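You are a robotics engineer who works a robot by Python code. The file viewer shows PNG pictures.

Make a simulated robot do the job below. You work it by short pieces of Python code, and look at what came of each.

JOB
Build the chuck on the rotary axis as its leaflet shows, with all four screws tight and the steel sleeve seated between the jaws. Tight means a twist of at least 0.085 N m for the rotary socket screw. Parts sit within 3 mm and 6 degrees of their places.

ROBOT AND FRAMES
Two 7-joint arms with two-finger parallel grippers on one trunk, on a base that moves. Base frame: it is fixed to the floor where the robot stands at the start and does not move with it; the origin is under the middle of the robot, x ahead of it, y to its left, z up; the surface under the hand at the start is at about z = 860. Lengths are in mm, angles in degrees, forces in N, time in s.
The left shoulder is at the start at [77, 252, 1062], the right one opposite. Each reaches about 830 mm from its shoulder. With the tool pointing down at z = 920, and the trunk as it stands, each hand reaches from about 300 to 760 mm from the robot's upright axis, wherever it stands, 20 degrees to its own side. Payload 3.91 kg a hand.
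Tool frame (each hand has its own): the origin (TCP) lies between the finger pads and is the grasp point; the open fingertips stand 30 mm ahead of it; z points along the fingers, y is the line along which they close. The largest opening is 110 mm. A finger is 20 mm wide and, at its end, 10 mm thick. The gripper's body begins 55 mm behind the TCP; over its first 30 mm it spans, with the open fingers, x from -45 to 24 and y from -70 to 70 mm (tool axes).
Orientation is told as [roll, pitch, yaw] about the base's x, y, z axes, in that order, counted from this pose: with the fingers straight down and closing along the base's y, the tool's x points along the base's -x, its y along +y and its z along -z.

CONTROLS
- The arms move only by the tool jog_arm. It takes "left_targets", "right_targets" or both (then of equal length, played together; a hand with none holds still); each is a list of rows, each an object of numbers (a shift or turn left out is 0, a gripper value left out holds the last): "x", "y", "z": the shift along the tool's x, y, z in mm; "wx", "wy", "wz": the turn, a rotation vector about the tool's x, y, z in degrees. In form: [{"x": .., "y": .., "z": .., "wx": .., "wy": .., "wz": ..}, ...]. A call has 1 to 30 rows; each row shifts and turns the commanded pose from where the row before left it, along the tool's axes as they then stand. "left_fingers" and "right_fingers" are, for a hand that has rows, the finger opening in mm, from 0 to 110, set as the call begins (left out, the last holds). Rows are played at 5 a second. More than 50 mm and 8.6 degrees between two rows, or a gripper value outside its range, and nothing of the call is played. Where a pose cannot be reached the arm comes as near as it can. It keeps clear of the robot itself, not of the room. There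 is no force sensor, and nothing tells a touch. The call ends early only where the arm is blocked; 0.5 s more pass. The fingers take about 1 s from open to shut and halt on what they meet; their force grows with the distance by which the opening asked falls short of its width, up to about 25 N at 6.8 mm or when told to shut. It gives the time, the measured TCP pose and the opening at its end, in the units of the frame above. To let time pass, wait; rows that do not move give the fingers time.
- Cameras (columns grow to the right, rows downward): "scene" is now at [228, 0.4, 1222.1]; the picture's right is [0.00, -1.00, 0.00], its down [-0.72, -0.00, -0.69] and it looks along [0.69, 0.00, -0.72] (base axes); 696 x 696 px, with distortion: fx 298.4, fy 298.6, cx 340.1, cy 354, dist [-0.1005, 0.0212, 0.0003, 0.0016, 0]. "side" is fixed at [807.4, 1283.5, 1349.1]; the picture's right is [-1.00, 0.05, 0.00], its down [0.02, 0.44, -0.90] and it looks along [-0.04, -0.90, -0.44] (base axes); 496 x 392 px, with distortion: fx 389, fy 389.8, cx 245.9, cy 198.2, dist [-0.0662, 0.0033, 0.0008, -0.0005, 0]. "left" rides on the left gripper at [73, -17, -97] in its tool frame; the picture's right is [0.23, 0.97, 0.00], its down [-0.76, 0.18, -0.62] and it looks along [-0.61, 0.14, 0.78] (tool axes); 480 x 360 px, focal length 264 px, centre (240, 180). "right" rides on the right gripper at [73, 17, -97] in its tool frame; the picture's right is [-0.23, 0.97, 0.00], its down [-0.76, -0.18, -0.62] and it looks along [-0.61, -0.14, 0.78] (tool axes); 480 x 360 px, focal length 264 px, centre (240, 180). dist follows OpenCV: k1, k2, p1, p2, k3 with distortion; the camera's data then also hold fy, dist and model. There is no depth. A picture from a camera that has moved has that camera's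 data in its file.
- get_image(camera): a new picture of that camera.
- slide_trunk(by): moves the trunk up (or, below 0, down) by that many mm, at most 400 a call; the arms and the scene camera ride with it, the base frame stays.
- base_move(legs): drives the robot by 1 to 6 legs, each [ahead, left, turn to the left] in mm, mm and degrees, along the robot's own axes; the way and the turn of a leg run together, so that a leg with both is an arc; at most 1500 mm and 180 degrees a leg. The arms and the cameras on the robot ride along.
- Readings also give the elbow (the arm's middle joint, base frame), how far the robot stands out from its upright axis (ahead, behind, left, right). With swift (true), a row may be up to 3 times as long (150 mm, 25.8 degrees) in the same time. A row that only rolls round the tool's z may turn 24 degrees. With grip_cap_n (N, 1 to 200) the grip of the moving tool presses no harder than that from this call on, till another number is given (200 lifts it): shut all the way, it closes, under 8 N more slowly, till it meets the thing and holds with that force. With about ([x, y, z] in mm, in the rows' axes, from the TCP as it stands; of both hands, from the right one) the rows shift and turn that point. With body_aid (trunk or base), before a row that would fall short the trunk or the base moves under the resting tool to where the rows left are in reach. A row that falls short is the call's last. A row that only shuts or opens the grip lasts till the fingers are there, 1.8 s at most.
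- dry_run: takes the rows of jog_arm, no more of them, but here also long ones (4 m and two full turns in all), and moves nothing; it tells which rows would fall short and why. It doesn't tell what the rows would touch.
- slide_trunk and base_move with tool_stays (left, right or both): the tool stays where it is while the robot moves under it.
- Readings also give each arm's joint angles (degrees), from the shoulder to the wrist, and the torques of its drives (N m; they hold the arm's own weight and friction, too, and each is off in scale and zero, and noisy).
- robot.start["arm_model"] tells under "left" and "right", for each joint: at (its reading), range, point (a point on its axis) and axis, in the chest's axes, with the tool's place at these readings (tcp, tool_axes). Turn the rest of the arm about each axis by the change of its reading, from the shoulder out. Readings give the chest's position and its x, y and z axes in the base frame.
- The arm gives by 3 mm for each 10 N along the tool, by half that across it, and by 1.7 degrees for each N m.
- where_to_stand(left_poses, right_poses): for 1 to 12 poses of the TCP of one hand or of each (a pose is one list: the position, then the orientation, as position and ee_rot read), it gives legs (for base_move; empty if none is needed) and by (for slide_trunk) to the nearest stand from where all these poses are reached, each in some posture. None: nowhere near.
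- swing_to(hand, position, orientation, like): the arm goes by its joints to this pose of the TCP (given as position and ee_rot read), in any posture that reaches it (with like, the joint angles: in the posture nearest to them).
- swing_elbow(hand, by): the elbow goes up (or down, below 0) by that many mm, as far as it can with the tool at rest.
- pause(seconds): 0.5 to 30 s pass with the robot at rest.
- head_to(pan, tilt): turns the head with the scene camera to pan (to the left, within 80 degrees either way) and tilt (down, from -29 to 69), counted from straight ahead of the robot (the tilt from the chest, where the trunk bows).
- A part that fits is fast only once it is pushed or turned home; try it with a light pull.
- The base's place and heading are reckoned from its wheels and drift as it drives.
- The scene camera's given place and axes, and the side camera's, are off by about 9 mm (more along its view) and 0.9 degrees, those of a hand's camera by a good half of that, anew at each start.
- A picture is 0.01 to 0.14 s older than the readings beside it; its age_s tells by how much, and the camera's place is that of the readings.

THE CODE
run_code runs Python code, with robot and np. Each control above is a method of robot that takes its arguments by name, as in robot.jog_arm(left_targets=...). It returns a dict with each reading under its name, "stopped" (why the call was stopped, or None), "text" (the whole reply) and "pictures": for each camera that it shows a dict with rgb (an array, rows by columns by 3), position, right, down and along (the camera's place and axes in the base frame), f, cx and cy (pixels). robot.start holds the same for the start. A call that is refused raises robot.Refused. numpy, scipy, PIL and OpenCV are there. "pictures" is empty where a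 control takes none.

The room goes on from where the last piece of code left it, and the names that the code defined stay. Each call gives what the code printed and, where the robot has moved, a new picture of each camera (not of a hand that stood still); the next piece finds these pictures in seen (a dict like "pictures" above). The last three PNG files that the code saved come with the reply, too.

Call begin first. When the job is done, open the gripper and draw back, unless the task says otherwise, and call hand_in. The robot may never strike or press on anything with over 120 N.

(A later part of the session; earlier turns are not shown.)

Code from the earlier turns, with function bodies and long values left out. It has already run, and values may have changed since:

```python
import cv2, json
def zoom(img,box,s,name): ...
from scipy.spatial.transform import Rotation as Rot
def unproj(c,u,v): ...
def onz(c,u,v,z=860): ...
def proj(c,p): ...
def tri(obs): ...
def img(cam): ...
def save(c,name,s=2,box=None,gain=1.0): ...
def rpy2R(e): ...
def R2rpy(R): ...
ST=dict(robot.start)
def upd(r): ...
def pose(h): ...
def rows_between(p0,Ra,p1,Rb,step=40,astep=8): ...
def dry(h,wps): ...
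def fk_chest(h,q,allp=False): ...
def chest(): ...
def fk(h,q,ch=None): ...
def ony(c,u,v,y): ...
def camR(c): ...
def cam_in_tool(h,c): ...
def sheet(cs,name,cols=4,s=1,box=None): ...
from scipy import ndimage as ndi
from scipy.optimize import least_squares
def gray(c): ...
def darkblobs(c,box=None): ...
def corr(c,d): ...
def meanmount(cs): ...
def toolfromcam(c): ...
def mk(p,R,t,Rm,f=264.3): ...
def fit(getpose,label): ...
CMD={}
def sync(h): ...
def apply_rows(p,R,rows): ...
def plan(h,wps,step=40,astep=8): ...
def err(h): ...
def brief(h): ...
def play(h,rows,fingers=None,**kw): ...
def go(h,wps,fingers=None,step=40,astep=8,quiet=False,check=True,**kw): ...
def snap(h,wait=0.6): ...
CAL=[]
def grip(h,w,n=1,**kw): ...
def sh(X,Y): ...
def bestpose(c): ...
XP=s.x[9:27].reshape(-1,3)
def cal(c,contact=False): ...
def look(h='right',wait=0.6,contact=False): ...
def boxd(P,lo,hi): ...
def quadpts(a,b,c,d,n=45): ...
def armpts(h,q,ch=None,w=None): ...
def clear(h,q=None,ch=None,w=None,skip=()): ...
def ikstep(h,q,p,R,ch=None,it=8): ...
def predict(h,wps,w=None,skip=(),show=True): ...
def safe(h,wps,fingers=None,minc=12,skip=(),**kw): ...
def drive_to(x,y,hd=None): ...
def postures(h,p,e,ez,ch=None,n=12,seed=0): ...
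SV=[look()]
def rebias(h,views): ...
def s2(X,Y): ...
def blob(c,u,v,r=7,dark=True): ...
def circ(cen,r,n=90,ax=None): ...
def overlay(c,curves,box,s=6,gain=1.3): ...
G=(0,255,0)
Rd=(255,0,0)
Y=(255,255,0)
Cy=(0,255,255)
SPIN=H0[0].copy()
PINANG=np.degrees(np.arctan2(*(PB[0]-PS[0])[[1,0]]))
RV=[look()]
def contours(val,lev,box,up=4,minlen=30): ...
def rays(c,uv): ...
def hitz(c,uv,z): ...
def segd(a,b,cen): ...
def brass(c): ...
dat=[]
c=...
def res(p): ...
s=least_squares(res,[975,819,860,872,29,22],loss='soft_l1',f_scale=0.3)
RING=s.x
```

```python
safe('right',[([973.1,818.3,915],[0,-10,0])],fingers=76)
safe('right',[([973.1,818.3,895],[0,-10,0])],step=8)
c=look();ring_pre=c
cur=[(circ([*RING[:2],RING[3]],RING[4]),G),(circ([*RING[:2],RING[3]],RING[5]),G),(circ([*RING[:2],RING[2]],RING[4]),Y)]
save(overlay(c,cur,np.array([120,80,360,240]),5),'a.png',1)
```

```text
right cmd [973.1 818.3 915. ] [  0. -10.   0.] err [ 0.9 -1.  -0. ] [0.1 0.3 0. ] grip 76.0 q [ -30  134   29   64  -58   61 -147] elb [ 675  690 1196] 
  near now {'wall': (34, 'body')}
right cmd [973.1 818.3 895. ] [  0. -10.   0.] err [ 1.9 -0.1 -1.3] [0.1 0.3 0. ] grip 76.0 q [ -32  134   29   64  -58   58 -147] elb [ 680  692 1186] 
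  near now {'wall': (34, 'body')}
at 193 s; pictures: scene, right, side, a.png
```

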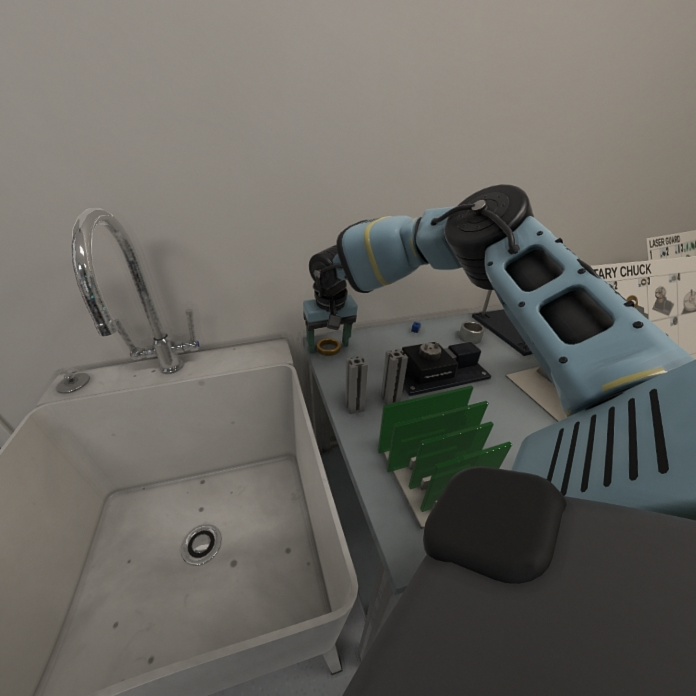

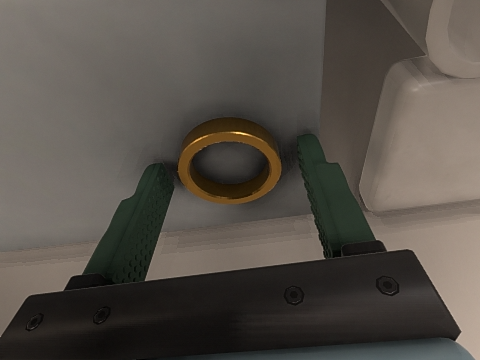

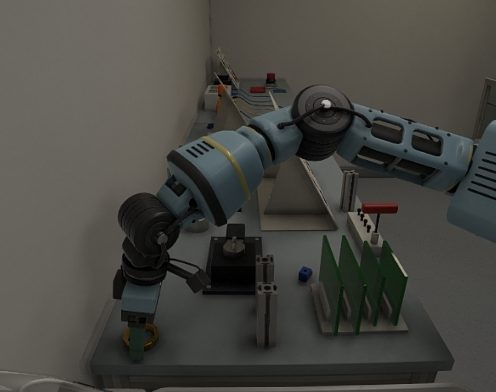

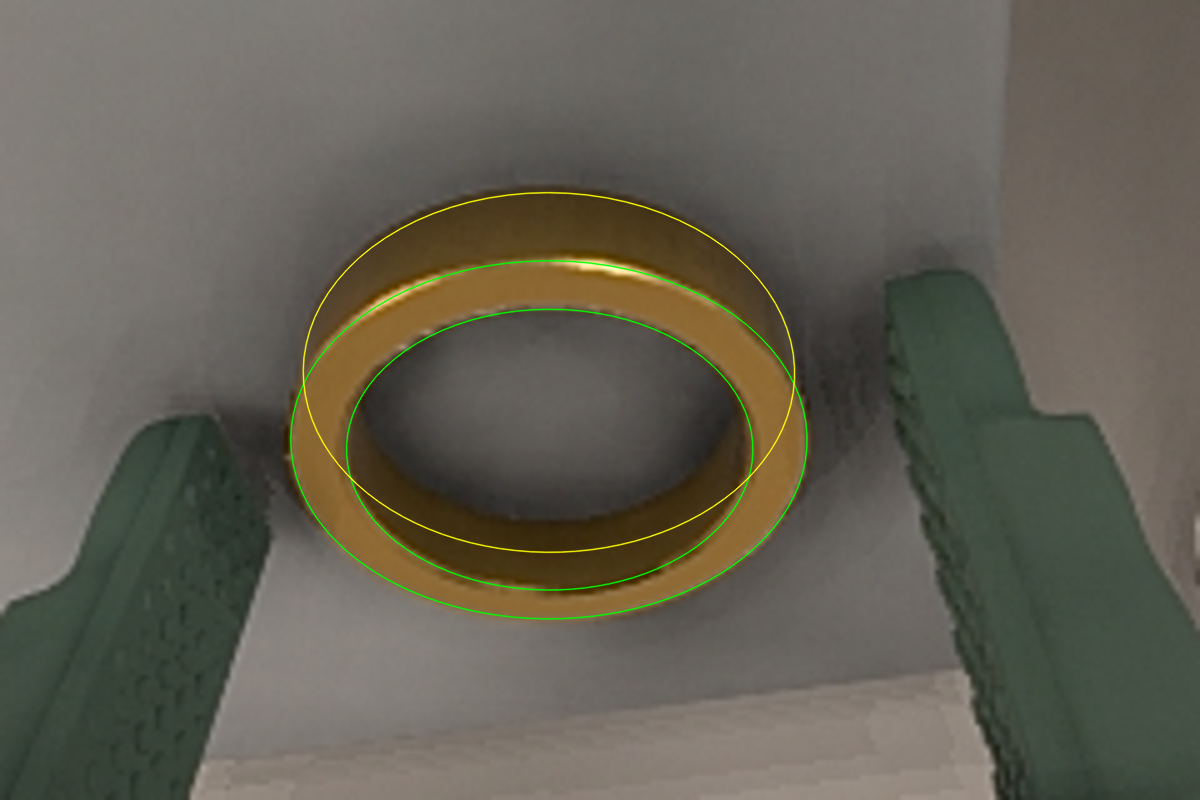

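```python
print(grip('right',60)); print(grip('right',46,n=3))
c1=look()
safe('right',[([968,818.3,925],[0,-10,0])],step=10)
c2=look()
def totool(c,P): return (np.atleast_2d(P)-c['P'])@c['R']
def toworld(c,P): return np.atleast_2d(P)@c['R'].T+c['P']
curT=[(totool(ring_pre,a),col) for a,col in cur]
sheet([overlay(c,[(toworld(c,a),col) for a,col in curT],np.array([150,100,310,220]),5) for c in(c1,c2)],'a.png',2)
```

```text
59.8
57.5
right cmd [968.  818.3 925. ] [  0. -10.   0.] err [-0.1  0.9 -1.1] [0.1 0.1 0. ] grip 57.5 q [ -27  133   29   66  -59   61 -146] elb [ 674  685 1202]
at 197 s; pictures: scene, right, side, a.png
```

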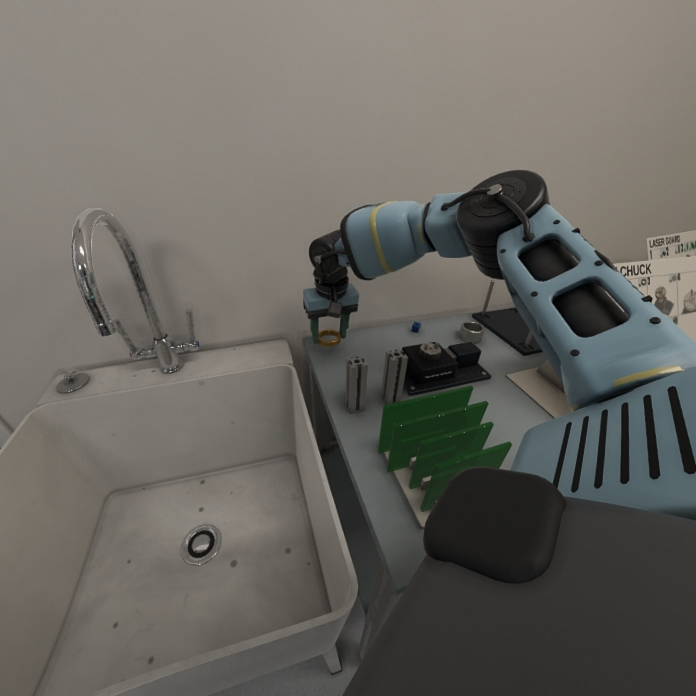

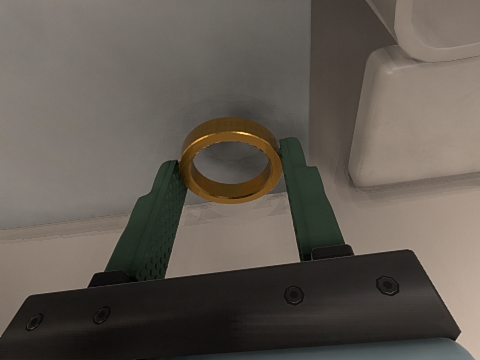

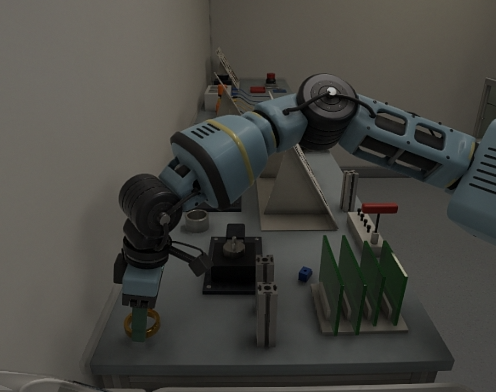

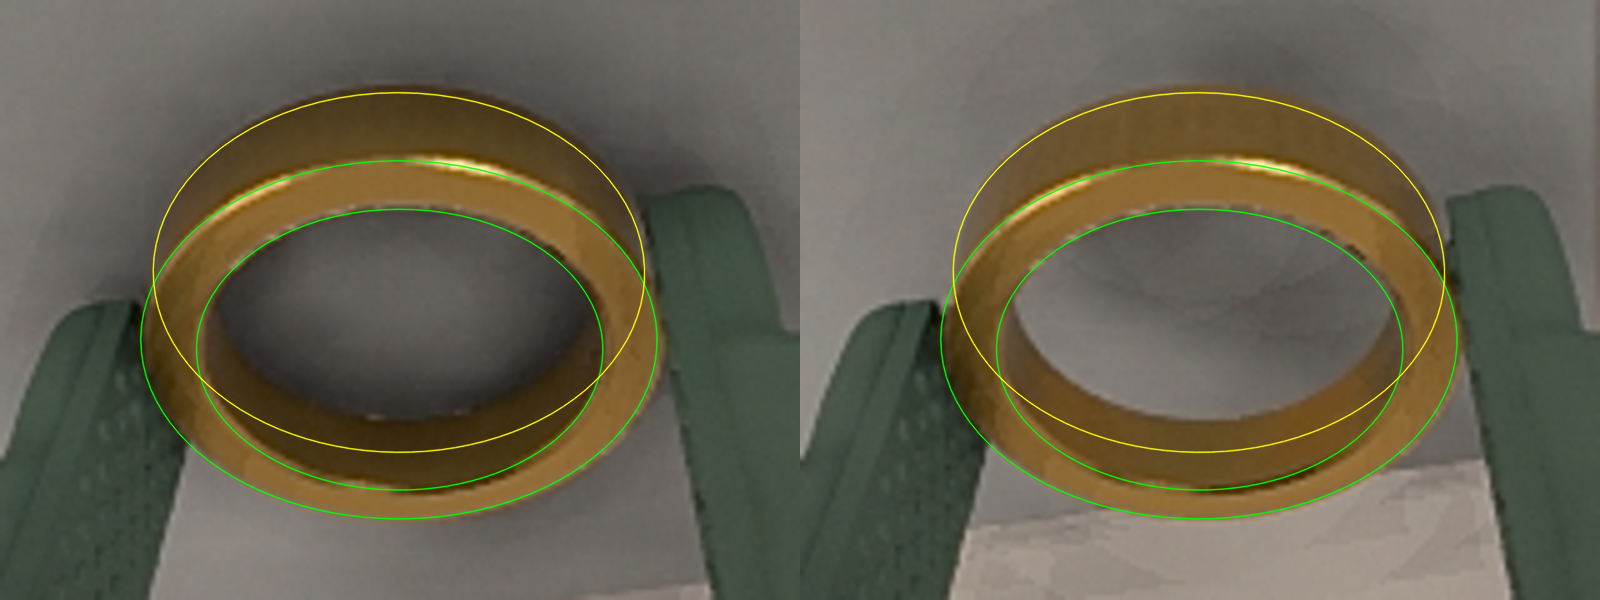

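```python
rb=totool(ring_pre,[RING[0]-0.2,RING[1],861.5])[0];print(rb);rb[1]=0
Rr=rpy2R([0,-10,0])
def tcp_for(pt,R,off): return np.array(pt,float)-R@off
safe('right',[([950,810,1030],Rr),([850,680,1030],Rr),(tcp_for([*SPIN[:2],950],Rr,rb),Rr)])
safe('right',[(tcp_for([*SPIN[:2],932],Rr,rb),Rr)],step=8)
c=look()
def spincur(S0=None):
    h=SPIN if S0 is None else S0;d=np.array([np.cos(np.radians(PINANG)),np.sin(np.radians(PINANG)),0])
    return [(circ(h,21),G),(circ(h+d*12.5+[0,0,12.6],3.5),Rd),(circ(h-d*12.5+[0,0,12.6],2.5),Rd),(circ(h,2.5),G)]
save(overlay(c,spincur(),np.array([150,90,310,220]),8),'a.png',1)
uv=blob(c,*proj(c,SPIN));print(onz(c,*uv,SPIN[2])-SPIN, toworld(c,rb))
```

```text
[ 1.65 -0.19 33.49]
right cmd [813.5 641.9 983.3] [  0. -10.   0.] err [-0.  -1.  -1.1] [0.2 0.2 0. ] grip 57.5 q [  61  108  -33  105  -81   78 -144] elb [ 514  489 1187] 
right cmd [813.5 641.9 965.3] [  0. -10.   0.] err [ 0.7 -0.6 -0.3] [0.2 0.2 0. ] grip 57.5 q [  60  108  -35  105  -82   75 -143] elb [ 516  485 1181] 
[-0.13 -0.01  0.  ] [[817.79 641.75 932.08]]
at 201 s; pictures: scene, right, side, a.png
```

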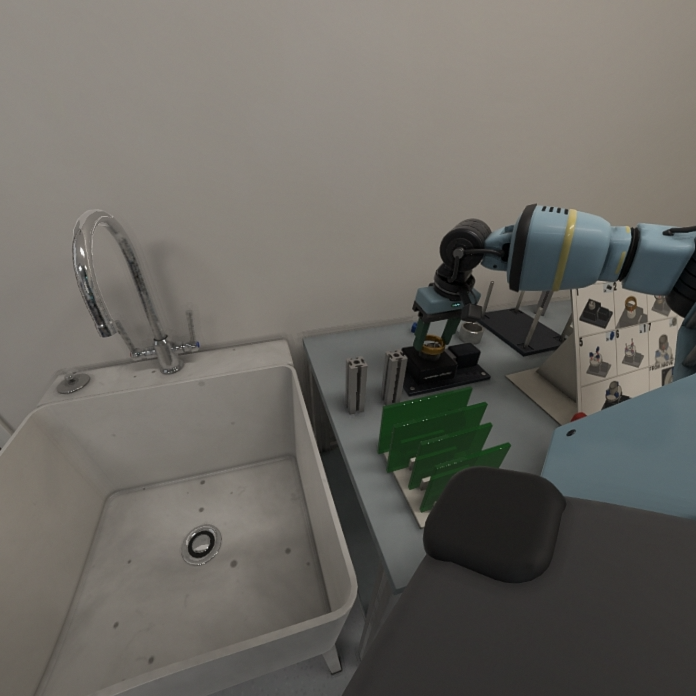

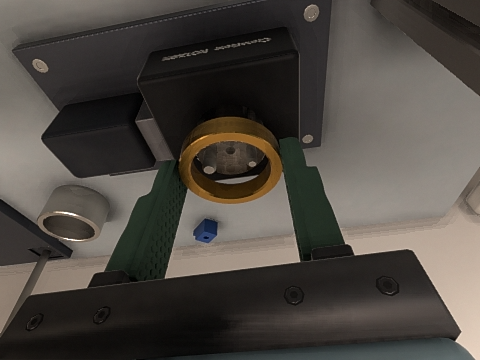

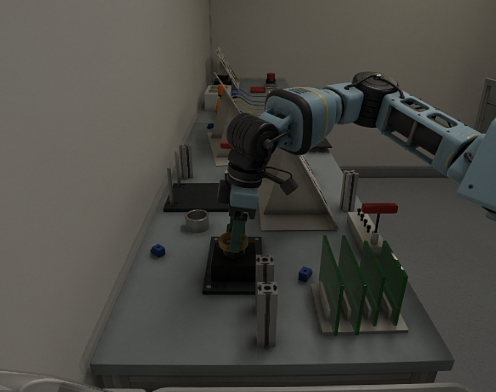

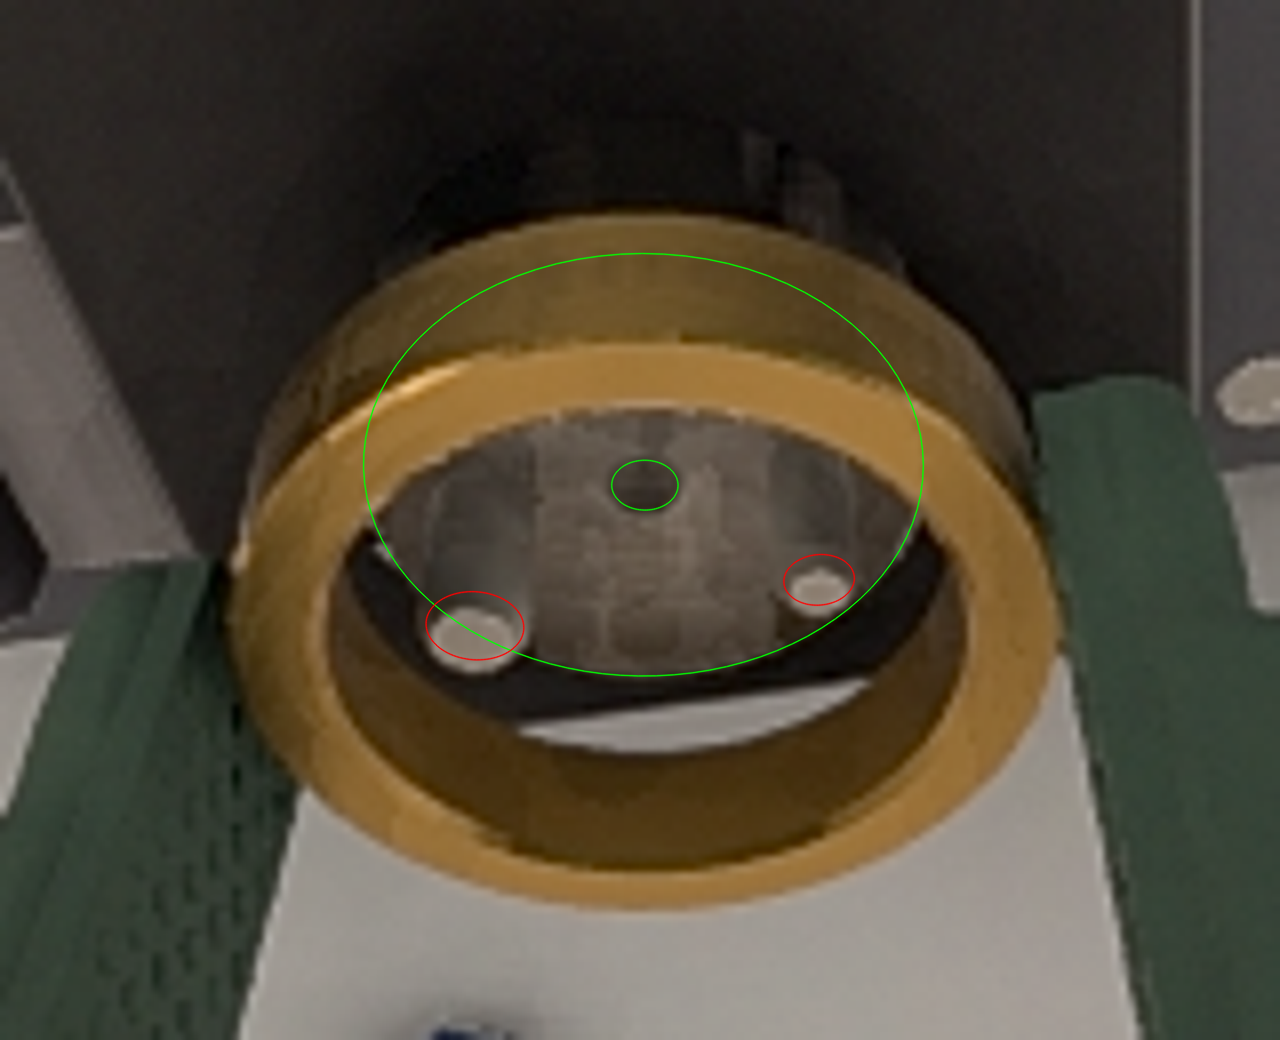

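```python
def wrench(h,dt):
    p,R,pts,ax=fk(h,ST[h+'_joint angles'])
    J=np.array([np.r_[np.cross(ax[i],(p-pts[i])/1000),ax[i]] for i in range(7)])
    w=1/np.array([.3,.3,.15,.15,.04,.04,.04])
    A=np.vstack([J*w[:,None],np.c_[np.zeros((3,3)),np.eye(3)/0.3]]);b=np.r_[dt*w,0,0,0]
    return np.linalg.lstsq(A,b,rcond=None)[0]   # force that the hand exerts
def tq(h): return np.array(ST[h+'_joint torques'])
def jog(h,d=(0,0,0),yaw=0,n=1,fingers=None,about=None,**kw):
    p,R=CMD[h];Rz=Rot.from_euler('z',yaw,degrees=True).as_matrix();R1=Rz@R
    p1=p+np.array(d,float)
    if about is not None: p1=p1+R@about-R1@about
    L=np.linalg.norm(p1-p)
    rows=rows_between(p,R,p1,R1,max(L/n,1e-3) if L>0 else 10,max(abs(yaw)/n,1e-3) if yaw else 8)
    return play(h,rows,fingers,**kw)
def descend(h,dz,n,fmax=6,d=None,verbose=True):
    t0=None;out=[]
    for i in range(n):
        jog(h,[0,0,-dz] if d is None else d)
        if t0 is None: t0=tq(h)
        F=wrench(h,tq(h)-t0);e=err(h)[0];out.append((CMD[h][0].copy(),e,F))
        if verbose: print('z',CMD[h][0][2].round(1),'err',e.round(1),'F',F[:3].round(1),'M',F[3:].round(2))
        if np.linalg.norm(F[:3])>fmax: print('contact');break
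    return out
o=descend('right',2,9)
c=look();save(overlay(c,spincur(),np.array([150,90,310,220]),8),'a.png',1);print(toworld(c,rb))
```

```text
z 963.3 err [ 0.4 -0.5 -0.5] F [0. 0. 0.] M [0. 0. 0.]
z 961.3 err [ 1.1 -0.5 -0.8] F [-0.5  0.  -0.4] M [-0.01 -0.1  -0.02]
z 959.3 err [ 0.5 -1.4 -0.1] F [-0.8  0.  -0.2] M [-0.03 -0.16 -0.03]
z 957.3 err [-0.2  0.3 -0.1] F [ 0.8 -0.2  1.1] M [-0.06  0.27 -0.  ]
z 955.3 err [ 0.2 -0.9 -1. ] F [ 0.2 -0.1 -0.3] M [-0.02 -0.01 -0.02]
z 953.3 err [ 1.2 -0.2  0. ] F [-0.6 -0.2  0.1] M [ 0.   -0.06 -0.02]
z 951.3 err [-0.  -1.3 -0.7] F [-0.7 -0.  -0.3] M [-0.   -0.14 -0.04]
z 949.3 err [ 0.9 -0.8 -1.6] F [-0.7 -0.2  0.7] M [0.02 0.02 0.  ]
z 947.3 err [ 0.7 -0.8  0.3] F [-1.2  0.1 -0.1] M [-0.05 -0.18 -0.04]
[[817.88 641.89 914.08]]
at 207 s; pictures: scene, right, side, a.png
```

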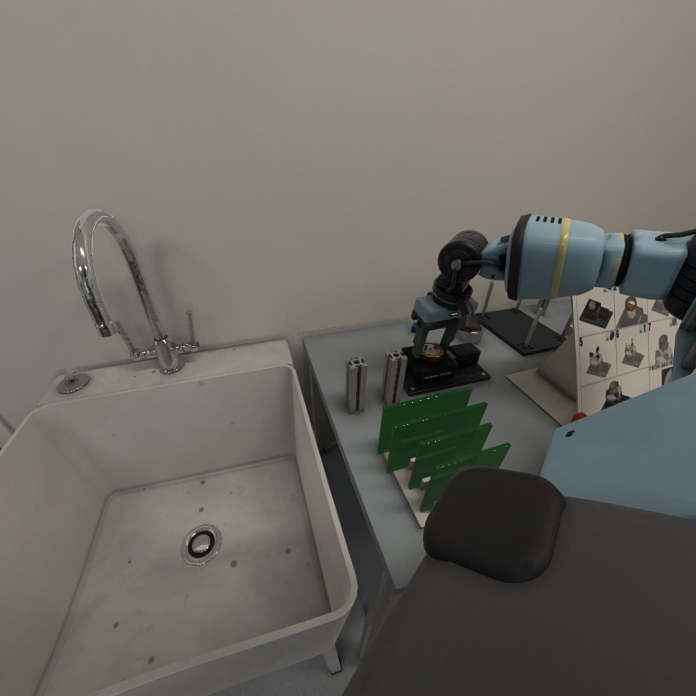

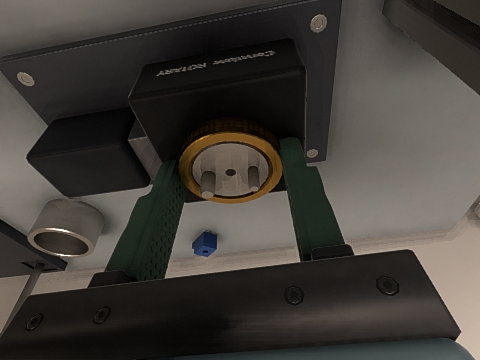

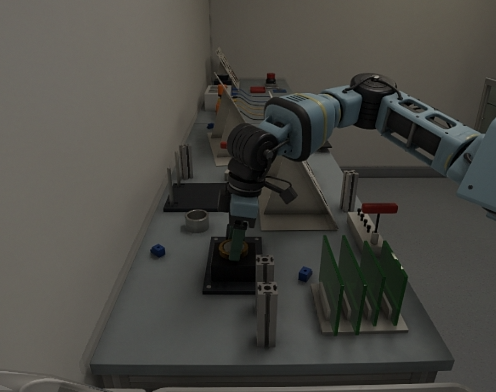

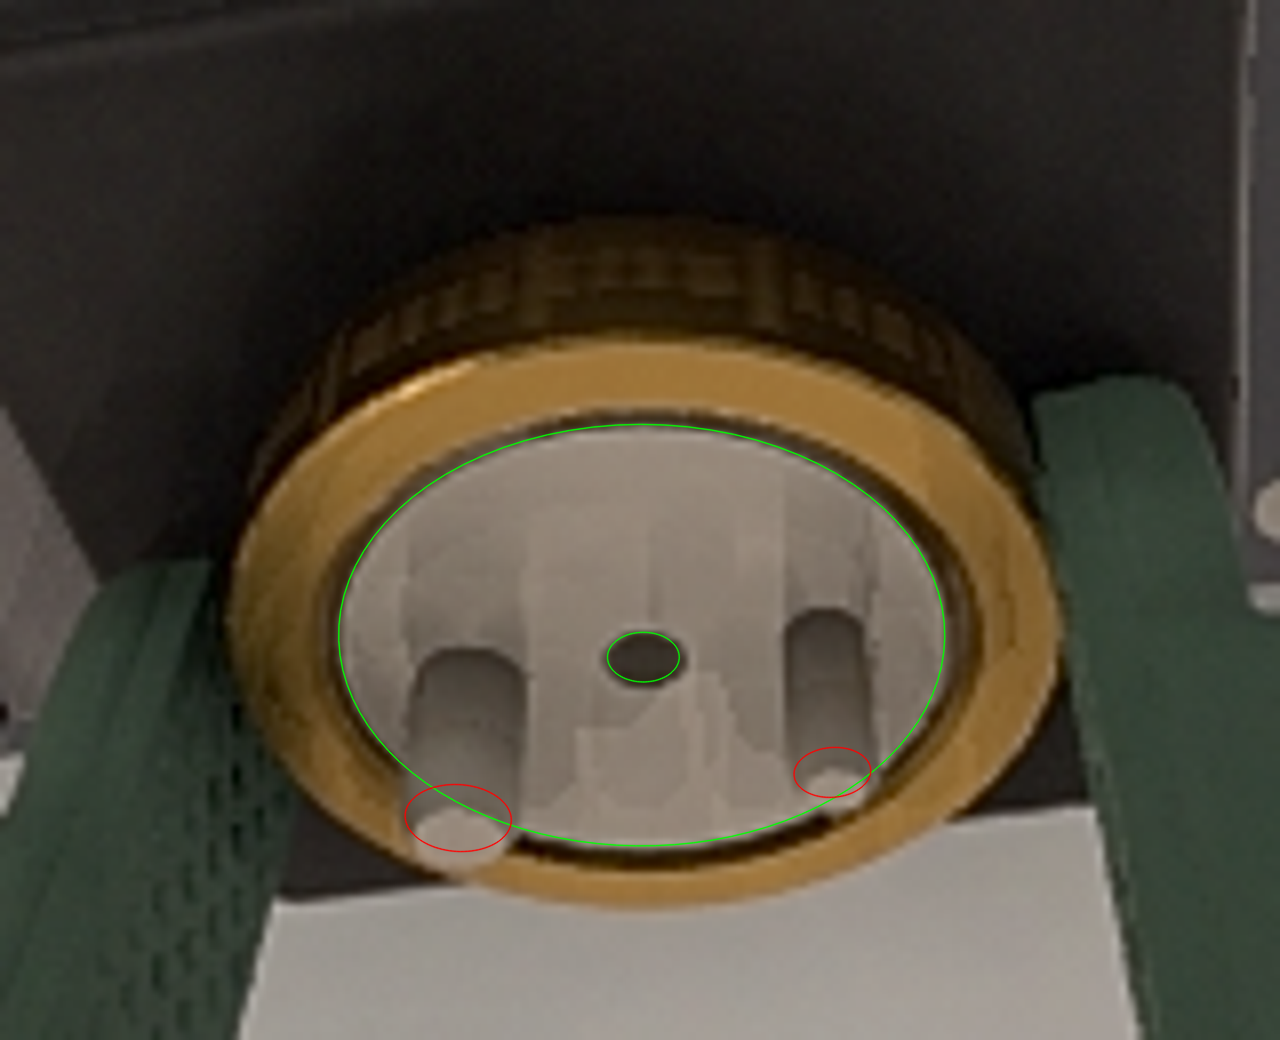

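```python
o=descend('right',1,9,fmax=5)
c=look(contact=True);save(overlay(c,spincur(),np.array([150,90,310,220]),6),'a.png',1);print(toworld(c,rb))
```

```text
z 946.3 err [ 0.6 -0.3 -0.6] F [0. 0. 0.] M [0. 0. 0.]
z 945.3 err [ 0.6 -0.3  0.2] F [-0.3 -0.  -0.9] M [ 0.02 -0.15 -0.02]
z 944.3 err [ 1.8  0.7 -0.1] F [-2.7  0.2 -0.8] M [ 0.   -0.44 -0.05]
z 943.3 err [1.8 0.8 0.8] F [ 0.6  0.4 -2.3] M [-0.09  0.26 -0.01]
z 942.3 err [1.8 0.8 1.8] F [ 0.1 -0.4 -6.1] M [ 0.19 -0.06  0.06]
contact
[[819.16 641.65 910.83]]
at 209 s; pictures: scene, side, a.png
```

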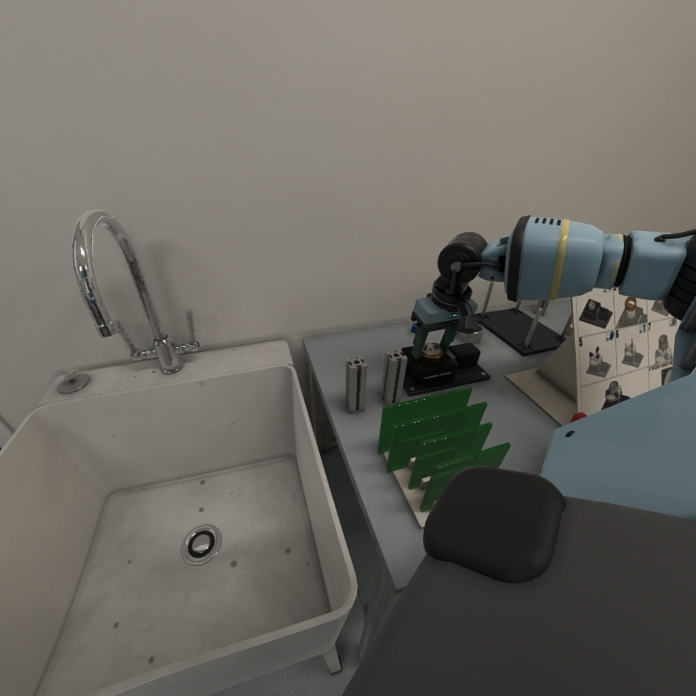

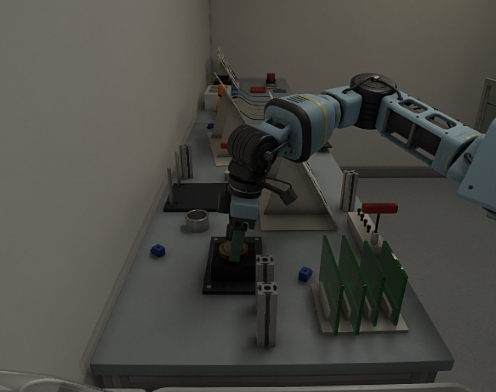

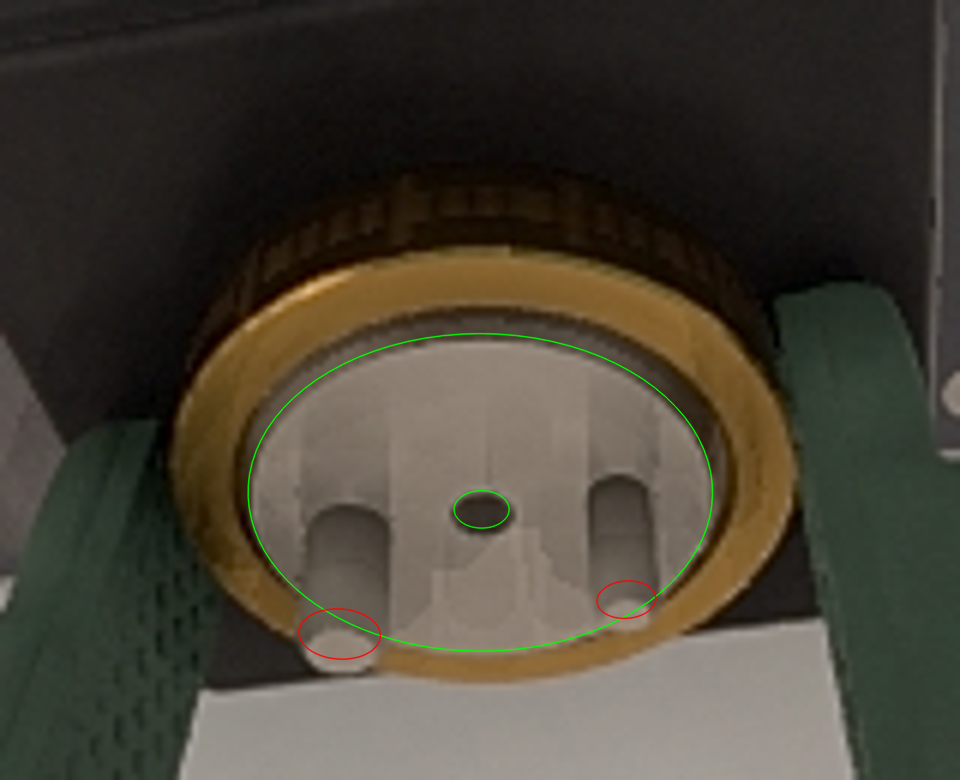

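```python
jog('right',[0,0,1.5]);grip('right',74,n=2)
safe('right',[([813.5,642,1000],Rr)],step=15)
c=look();RINGDONE=c
save(overlay(c,spincur()+[(circ([*SPIN[:2],923.3],28.5),Y)],np.array([150,60,310,190]),6),'a.png',1)
```

```text
right cmd [ 813.5  642.  1000. ] [  0. -10.   0.] err [ 0.2 -0.6 -0.9] [0.1 0.1 0.1] grip 74.3 q [  61  108  -30  104  -80   81 -144] elb [ 516  485 1187]
at 212 s; pictures: scene, right, side, a.png
```

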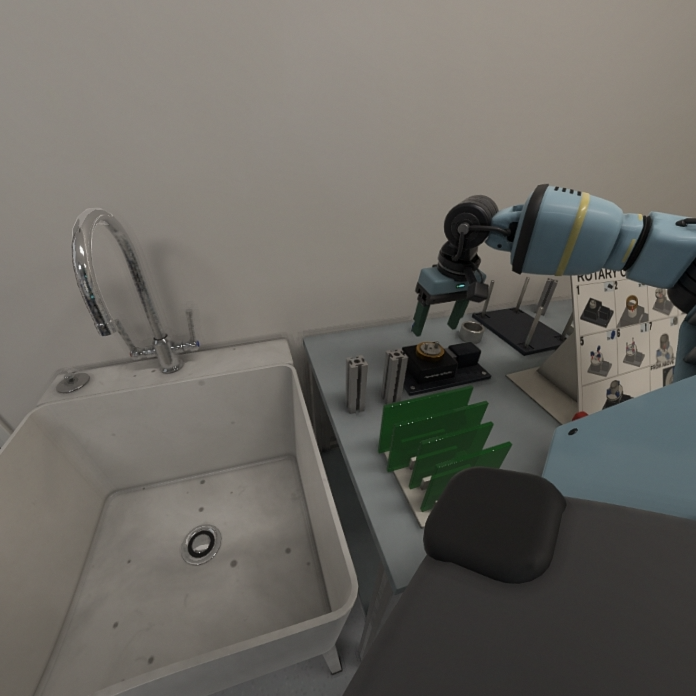

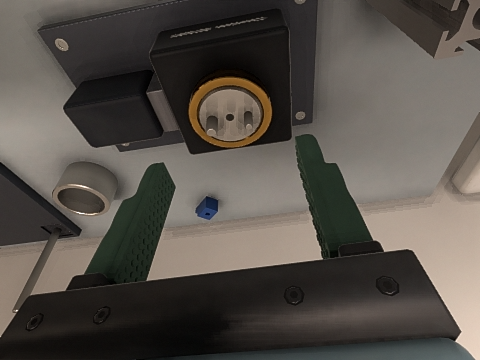

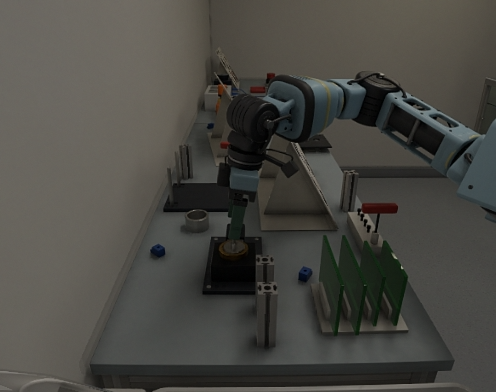

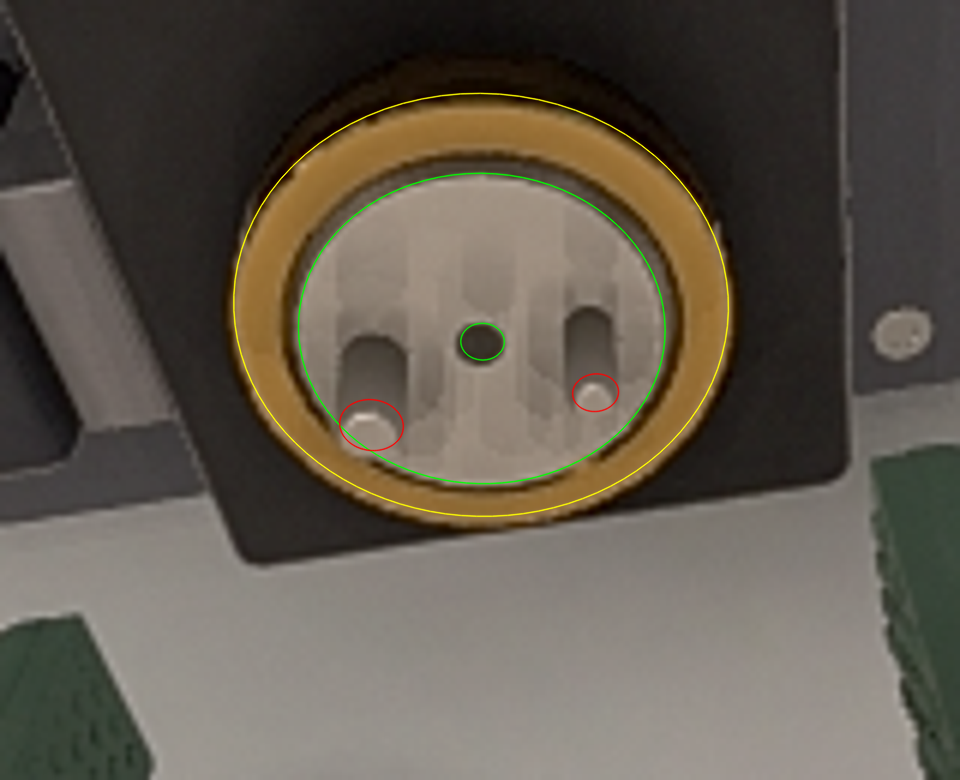

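```python
LM={'FL':np.array([773.3,702.9,869.5]),'BL':np.array([869.3,696.5,869.5]),'FR':np.array([761.6,526,869.5]),'BR':np.array([858.5,517,869.5])}
views=[RINGDONE]
for p,e in [([800,620,1010],[0,0,0]),([815,620,1040],[0,0,-45]),([815,660,1040],[0,0,-150]),([760,640,1040],[0,-15,0])]:
    safe('right',[(p,e)],fingers=110,quiet=True);views.append(look())
def seeLM(c,p):
    u,v=proj(c,p)
    if not(12<u<468 and 12<v<235): return None
    g=gray(c);u0,v0=int(u),int(v);w=g[v0-9:v0+10,u0-9:u0+10]
    dist=np.linalg.norm(p-c['position']);r=max(5,int(round(4.2*264/dist*1.7)))
    sm=ndi.gaussian_filter(w,2);k=np.unravel_index(sm.argmax(),sm.shape);u,v=u0-9+k[1],v0-9+k[0]
    ys,xs=np.mgrid[v-r:v+r+1,u-r:u+r+1];w=g[ys,xs];dd=np.hypot(xs-u,ys-v)
    ring=w[(dd>r*0.85)&(dd<=r)];ins=np.median(w[dd<r*0.4])
    if ring.max()>0.72*ins: return None
    return blob(c,u,v,r=r,dark=False)
for k in LM:
    l=[(c,*uv) for c in views+SV+RV[:1] for uv in [seeLM(c,LM[k])] if uv is not None]
    if len(l)>1:
        t=tri(l);print(k,len(l),t[0],np.abs(t[1]).max());LM[k]=t[0]
print([ (onz(c,*blob(c,*proj(c,SPIN)),SPIN[2])-SPIN)[:2] for c in views])
```

```text
FL 3 [776.46 702.74 875.57] 0.5
BL 3 [868.32 696.32 871.43] 0.8
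FR 4 [762.03 527.97 870.51] 0.9
[array([ 0.28, -0.4 ]), array([-0.24, -0.31]), array([-0.7 , -0.06]), array([-0.17,  0.5 ]), array([-0.48,  0.3 ])]
at 225 s; pictures: scene, right, side
```

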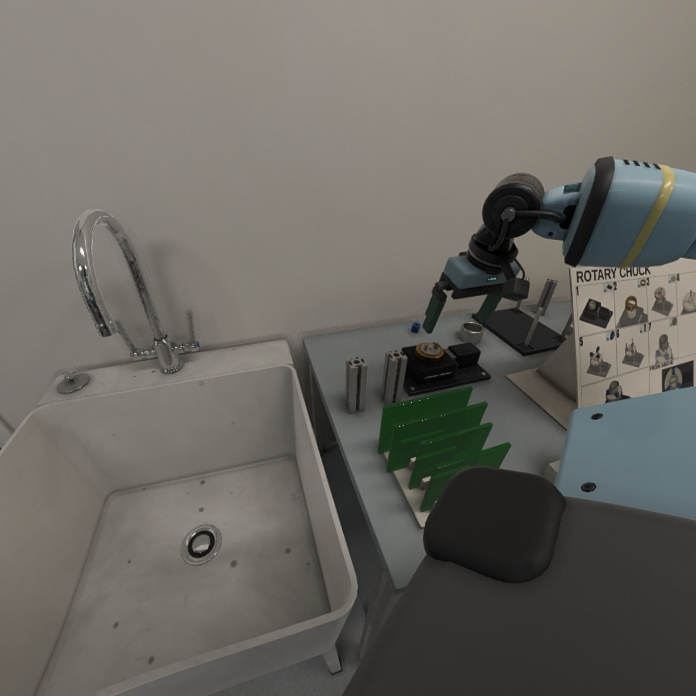

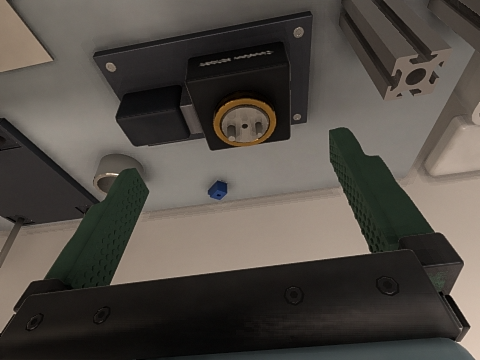

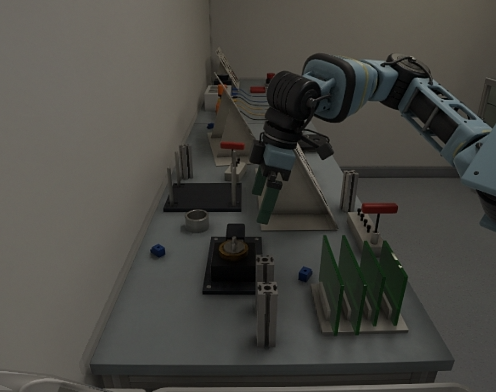

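```python
for k in('FL','FR','BL'):
    l=[onz(c,*uv,870.5) for c in views+SV for uv in [seeLM(c,np.r_[LM[k][:2],870.5])] if uv is not None]
    LM[k]=np.mean(l,0);print(k,len(l),LM[k],np.std(l,0))
LM['FL']=np.array([773.8,702.8,870.5]);del LM['BR']
LM0={k:v-SPIN for k,v in LM.items()};SPIN0=SPIN.copy()
safe('right',[([720,760,1130],[0,0,0]),([640,900,1190],[0,0,25])],fingers=80)
STAND=list(ST['robot x, y, heading'])
drive_to(60,930,0)
brief('right');print(clear('right'))
```

```text
FL 3 [773.82 703.58 870.5 ] [0.27 0.93 0.  ]
FR 4 [762.06 527.96 870.5 ] [0.45 0.65 0.  ]
BL 3 [869.01 696.41 870.5 ] [0.51 0.44 0.  ]
right cmd [ 640.  900. 1190.] [-0. -0. 25.] err [ 0.3 -0.1 -0.8] [ 0.  -0.1  0.4] grip 79.8 q [  24  137   35  111  -38   92 -134] elb [ 523  616 1349] 
base [62.5, 928.4, -1.1] None chest [115.5, 928.8, 1108.1]
right cmd [ 424.2  635.6 1188.8] [ 0.2  0.1 -7.1] err [0. 0. 0.] [0. 0. 0.] grip 79.8 q [  24  137   35  111  -38   91 -134] elb [ 174  458 1346] 
{'leaf1': (276, 'finger'), 'leaf2': (678, 'body'), 'post1': (369, 'finger'), 'post2': (388, 'finger'), 'panes': (195, 'finger'), 'key': (169, 'finger'), 'post3': (276, 'finger'), 'wall': (556, 'fore'), 'tap': (523, 'body'), 'rods': (432, 'finger'), 'orange': (1211, 'upper'), 'bush': (1129, 'upper')}
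at 232 s; pictures: scene, right, left, side
```

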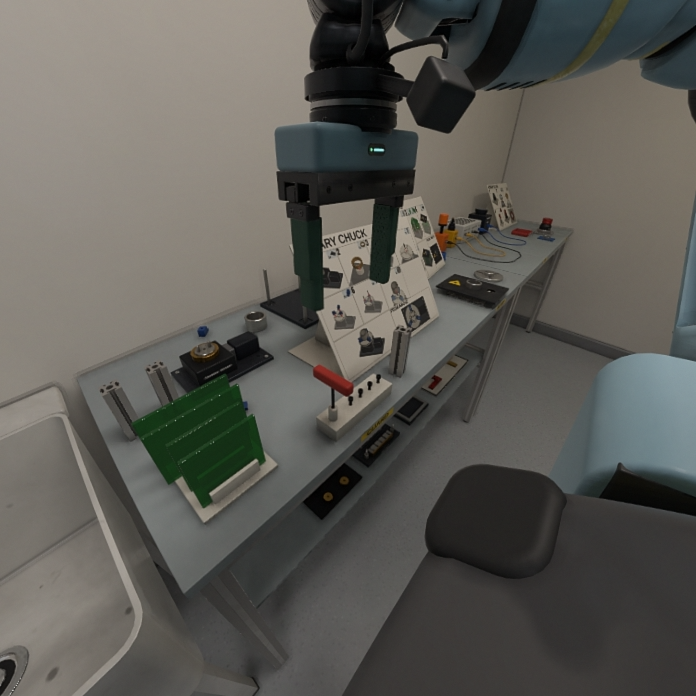

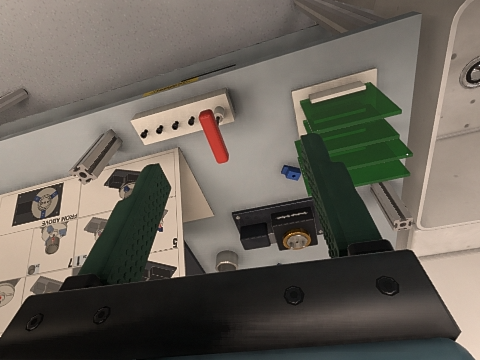

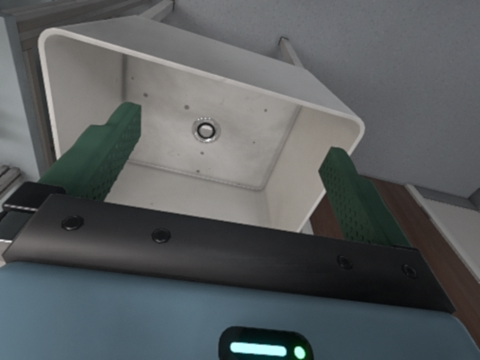

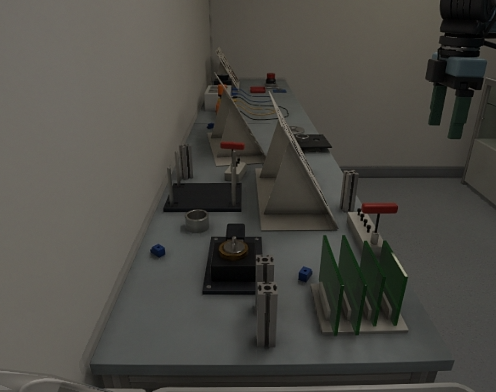

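```python
upd(robot.head_to(pan=-10,tilt=40))
drive_to(40,-150,0)
safe('right',[([500,-420,1050],[0,0,0])])
c=look();b=darkblobs(c);print(b)
for u,v,a in b: print(onz(c,u,v,881.7))
```

```text
base [43.0, -143.2, 0.0] None chest [98.6, -146.8, 1107.9]
right cmd [ 500. -420. 1050.] [ 0.  0. -0.] err [-0.5  0.8 -0.6] [-0.1  0.  -0.1] grip 79.8 q [  -1  137   38  112  -54   74 -136] elb [ 269 -614 1303] 
[[277.45  53.08  28.98]
 [202.59  63.7   26.24]
 [234.36  75.    35.25]
 [242.24  85.3   31.21]
 [249.76  95.04  52.7 ]
 [473.33 123.16 185.42]
 [247.3  118.65  16.5 ]
 [429.97 204.47  56.03]
 [305.86 246.66 217.78]
 [342.86 249.2  120.93]
 [225.38 248.08  85.82]
 [124.25 275.69  13.15]
 [101.05 314.39  35.93]
 [ 32.37 322.75  80.23]]
[ 482.2 -376.5  881.7]
[ 475.42 -446.84  881.7 ]
[ 492.31 -420.    881.7 ]
[ 503.72 -414.78  881.7 ]
[ 515.05 -409.54  881.7 ]
[ 599.12 -181.59  881.7 ]
[ 539.83 -417.5   881.7 ]
[ 718.52 -201.99  881.7 ]
[ 775.83 -373.46  881.7 ]
[ 794.83 -316.31  881.7 ]
[ 752.34 -499.96  881.7 ]
[ 791.88 -701.77  881.7 ]
[ 921.46 -828.77  881.7 ]
[  927.4  -1010.55   881.7 ]
at 248 s; pictures: scene, right, left, side
```

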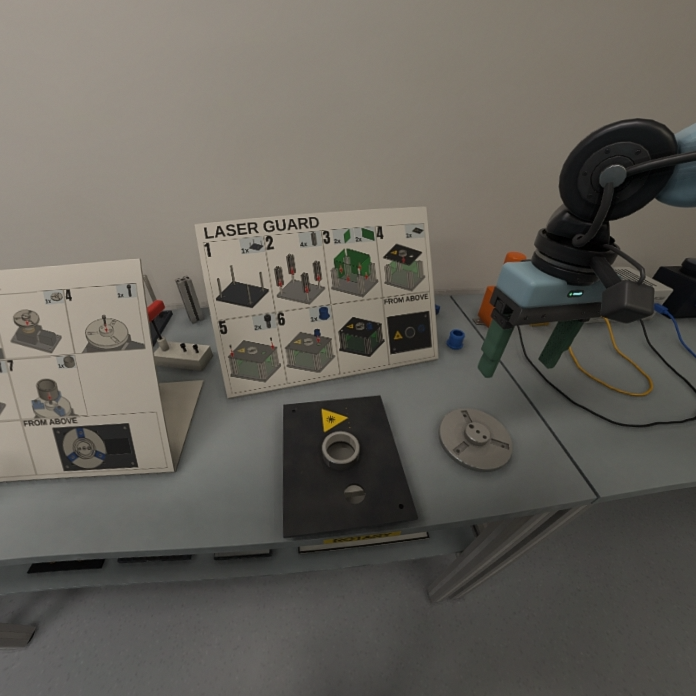

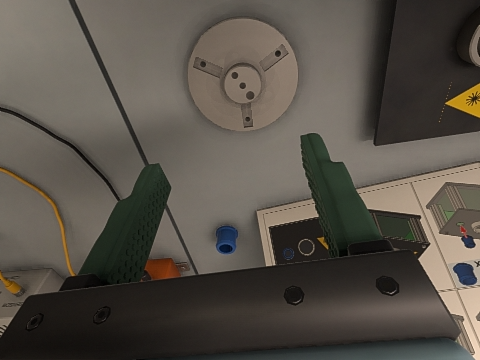

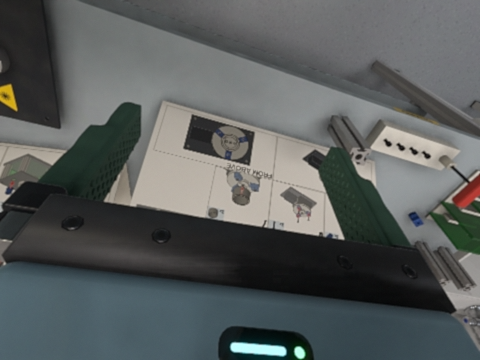

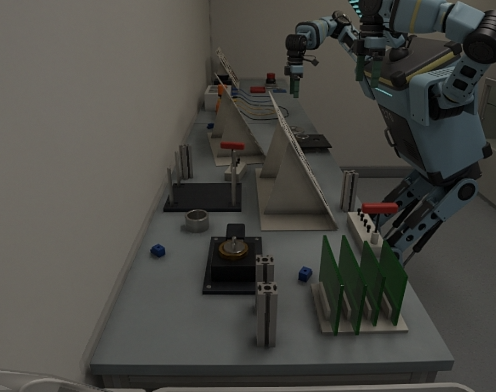

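```python
PM=XP-XP[1]   # plate model, origin at the boss top centre
a0=np.arctan2(*(XP[2]-XP[0])[[1,0]]);PM=PM@Rot.from_euler('z',a0).as_matrix();print(PM, np.degrees(np.arctan2(PM[3:,1],PM[3:,0])),np.hypot(PM[3:,0],PM[3:,1]))
def Rz(a): return Rot.from_euler('z',a,degrees=True).as_matrix()
def fitplate(cs,p0,freez=False,use=range(6)):
    p=np.array(p0,float)
    Bs=[darkblobs(c) for c in cs]
    for thr in(9,4,2.5):
        ob=[]
        for c,b in zip(cs,Bs):
            for j in use:
                d=np.linalg.norm(b[:,:2]-proj(c,p[:3]+Rz(p[3])@PM[j]),axis=1)
                if d.min()<thr: ob.append((c,j,b[d.argmin(),:2]))
        def f(x):
            return np.r_[np.concatenate([proj(c,x[:3]+Rz(x[3])@PM[j])-uv for c,j,uv in ob]),(x[2]-p0[2])*(0.01 if freez else 100)]
        s=least_squares(f,p,loss='soft_l1',f_scale=0.4);p=s.x
    print('plate',p,len(ob),np.sqrt(np.mean(s.fun**2)).round(2));return p
PV=[c]
for p,e in [([504,-415,960],[0,0,-60]),([504,-415,950],[0,0,-150]),([504,-415,950],[0,0,-245.3])]:
    safe('right',[(p,e)],quiet=True);PV.append(look())
rebias('right',PV)
PL=fitplate(PV,[503.7,-414.8,881.7,24.7],True)
def platecur(p,th=10,bh=12):
    o=np.array(p[:3]);out=[(circ(o,17),G),(circ(o-[0,0,bh],18),Y),(circ(o-[0,0,bh],54),Y),(circ(o-[0,0,bh+th],55),Cy)]
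    for j,r in zip(range(6),(3.2,2.8,4.2,2.5,2.5,2.5)): out.append((circ(o+Rz(p[3])@PM[j],r),Rd))
    return out
c9=cal(CAL[12]);c9['rgb']=CAL[12]['rgb']
sheet([overlay(PV[-1],platecur(PL),np.array([140,25,330,195]),4),overlay(c9,platecur([*XP[1],np.degrees(a0)]),np.array([140,25,330,195]),4)],'a.png',2)
```

```text
[[-12.5    0.03   0.04]
 [  0.     0.     0.  ]
 [ 12.52   0.03  -0.04]
 [-37.28 -21.36 -14.05]
 [ -0.02  43.02 -14.16]
 [ 37.2  -21.47 -14.2 ]] [-150.19   90.02  -29.98] [42.96 43.02 42.95]
bias [0.04 1.44 0.88] [-0.01  0.07  0.15] [ 0.12 -0.1  -0.15]
plate [ 502.79 -413.68  881.7    24.6 ] 23 0.43
at 257 s; pictures: scene, right, side, a.png
```

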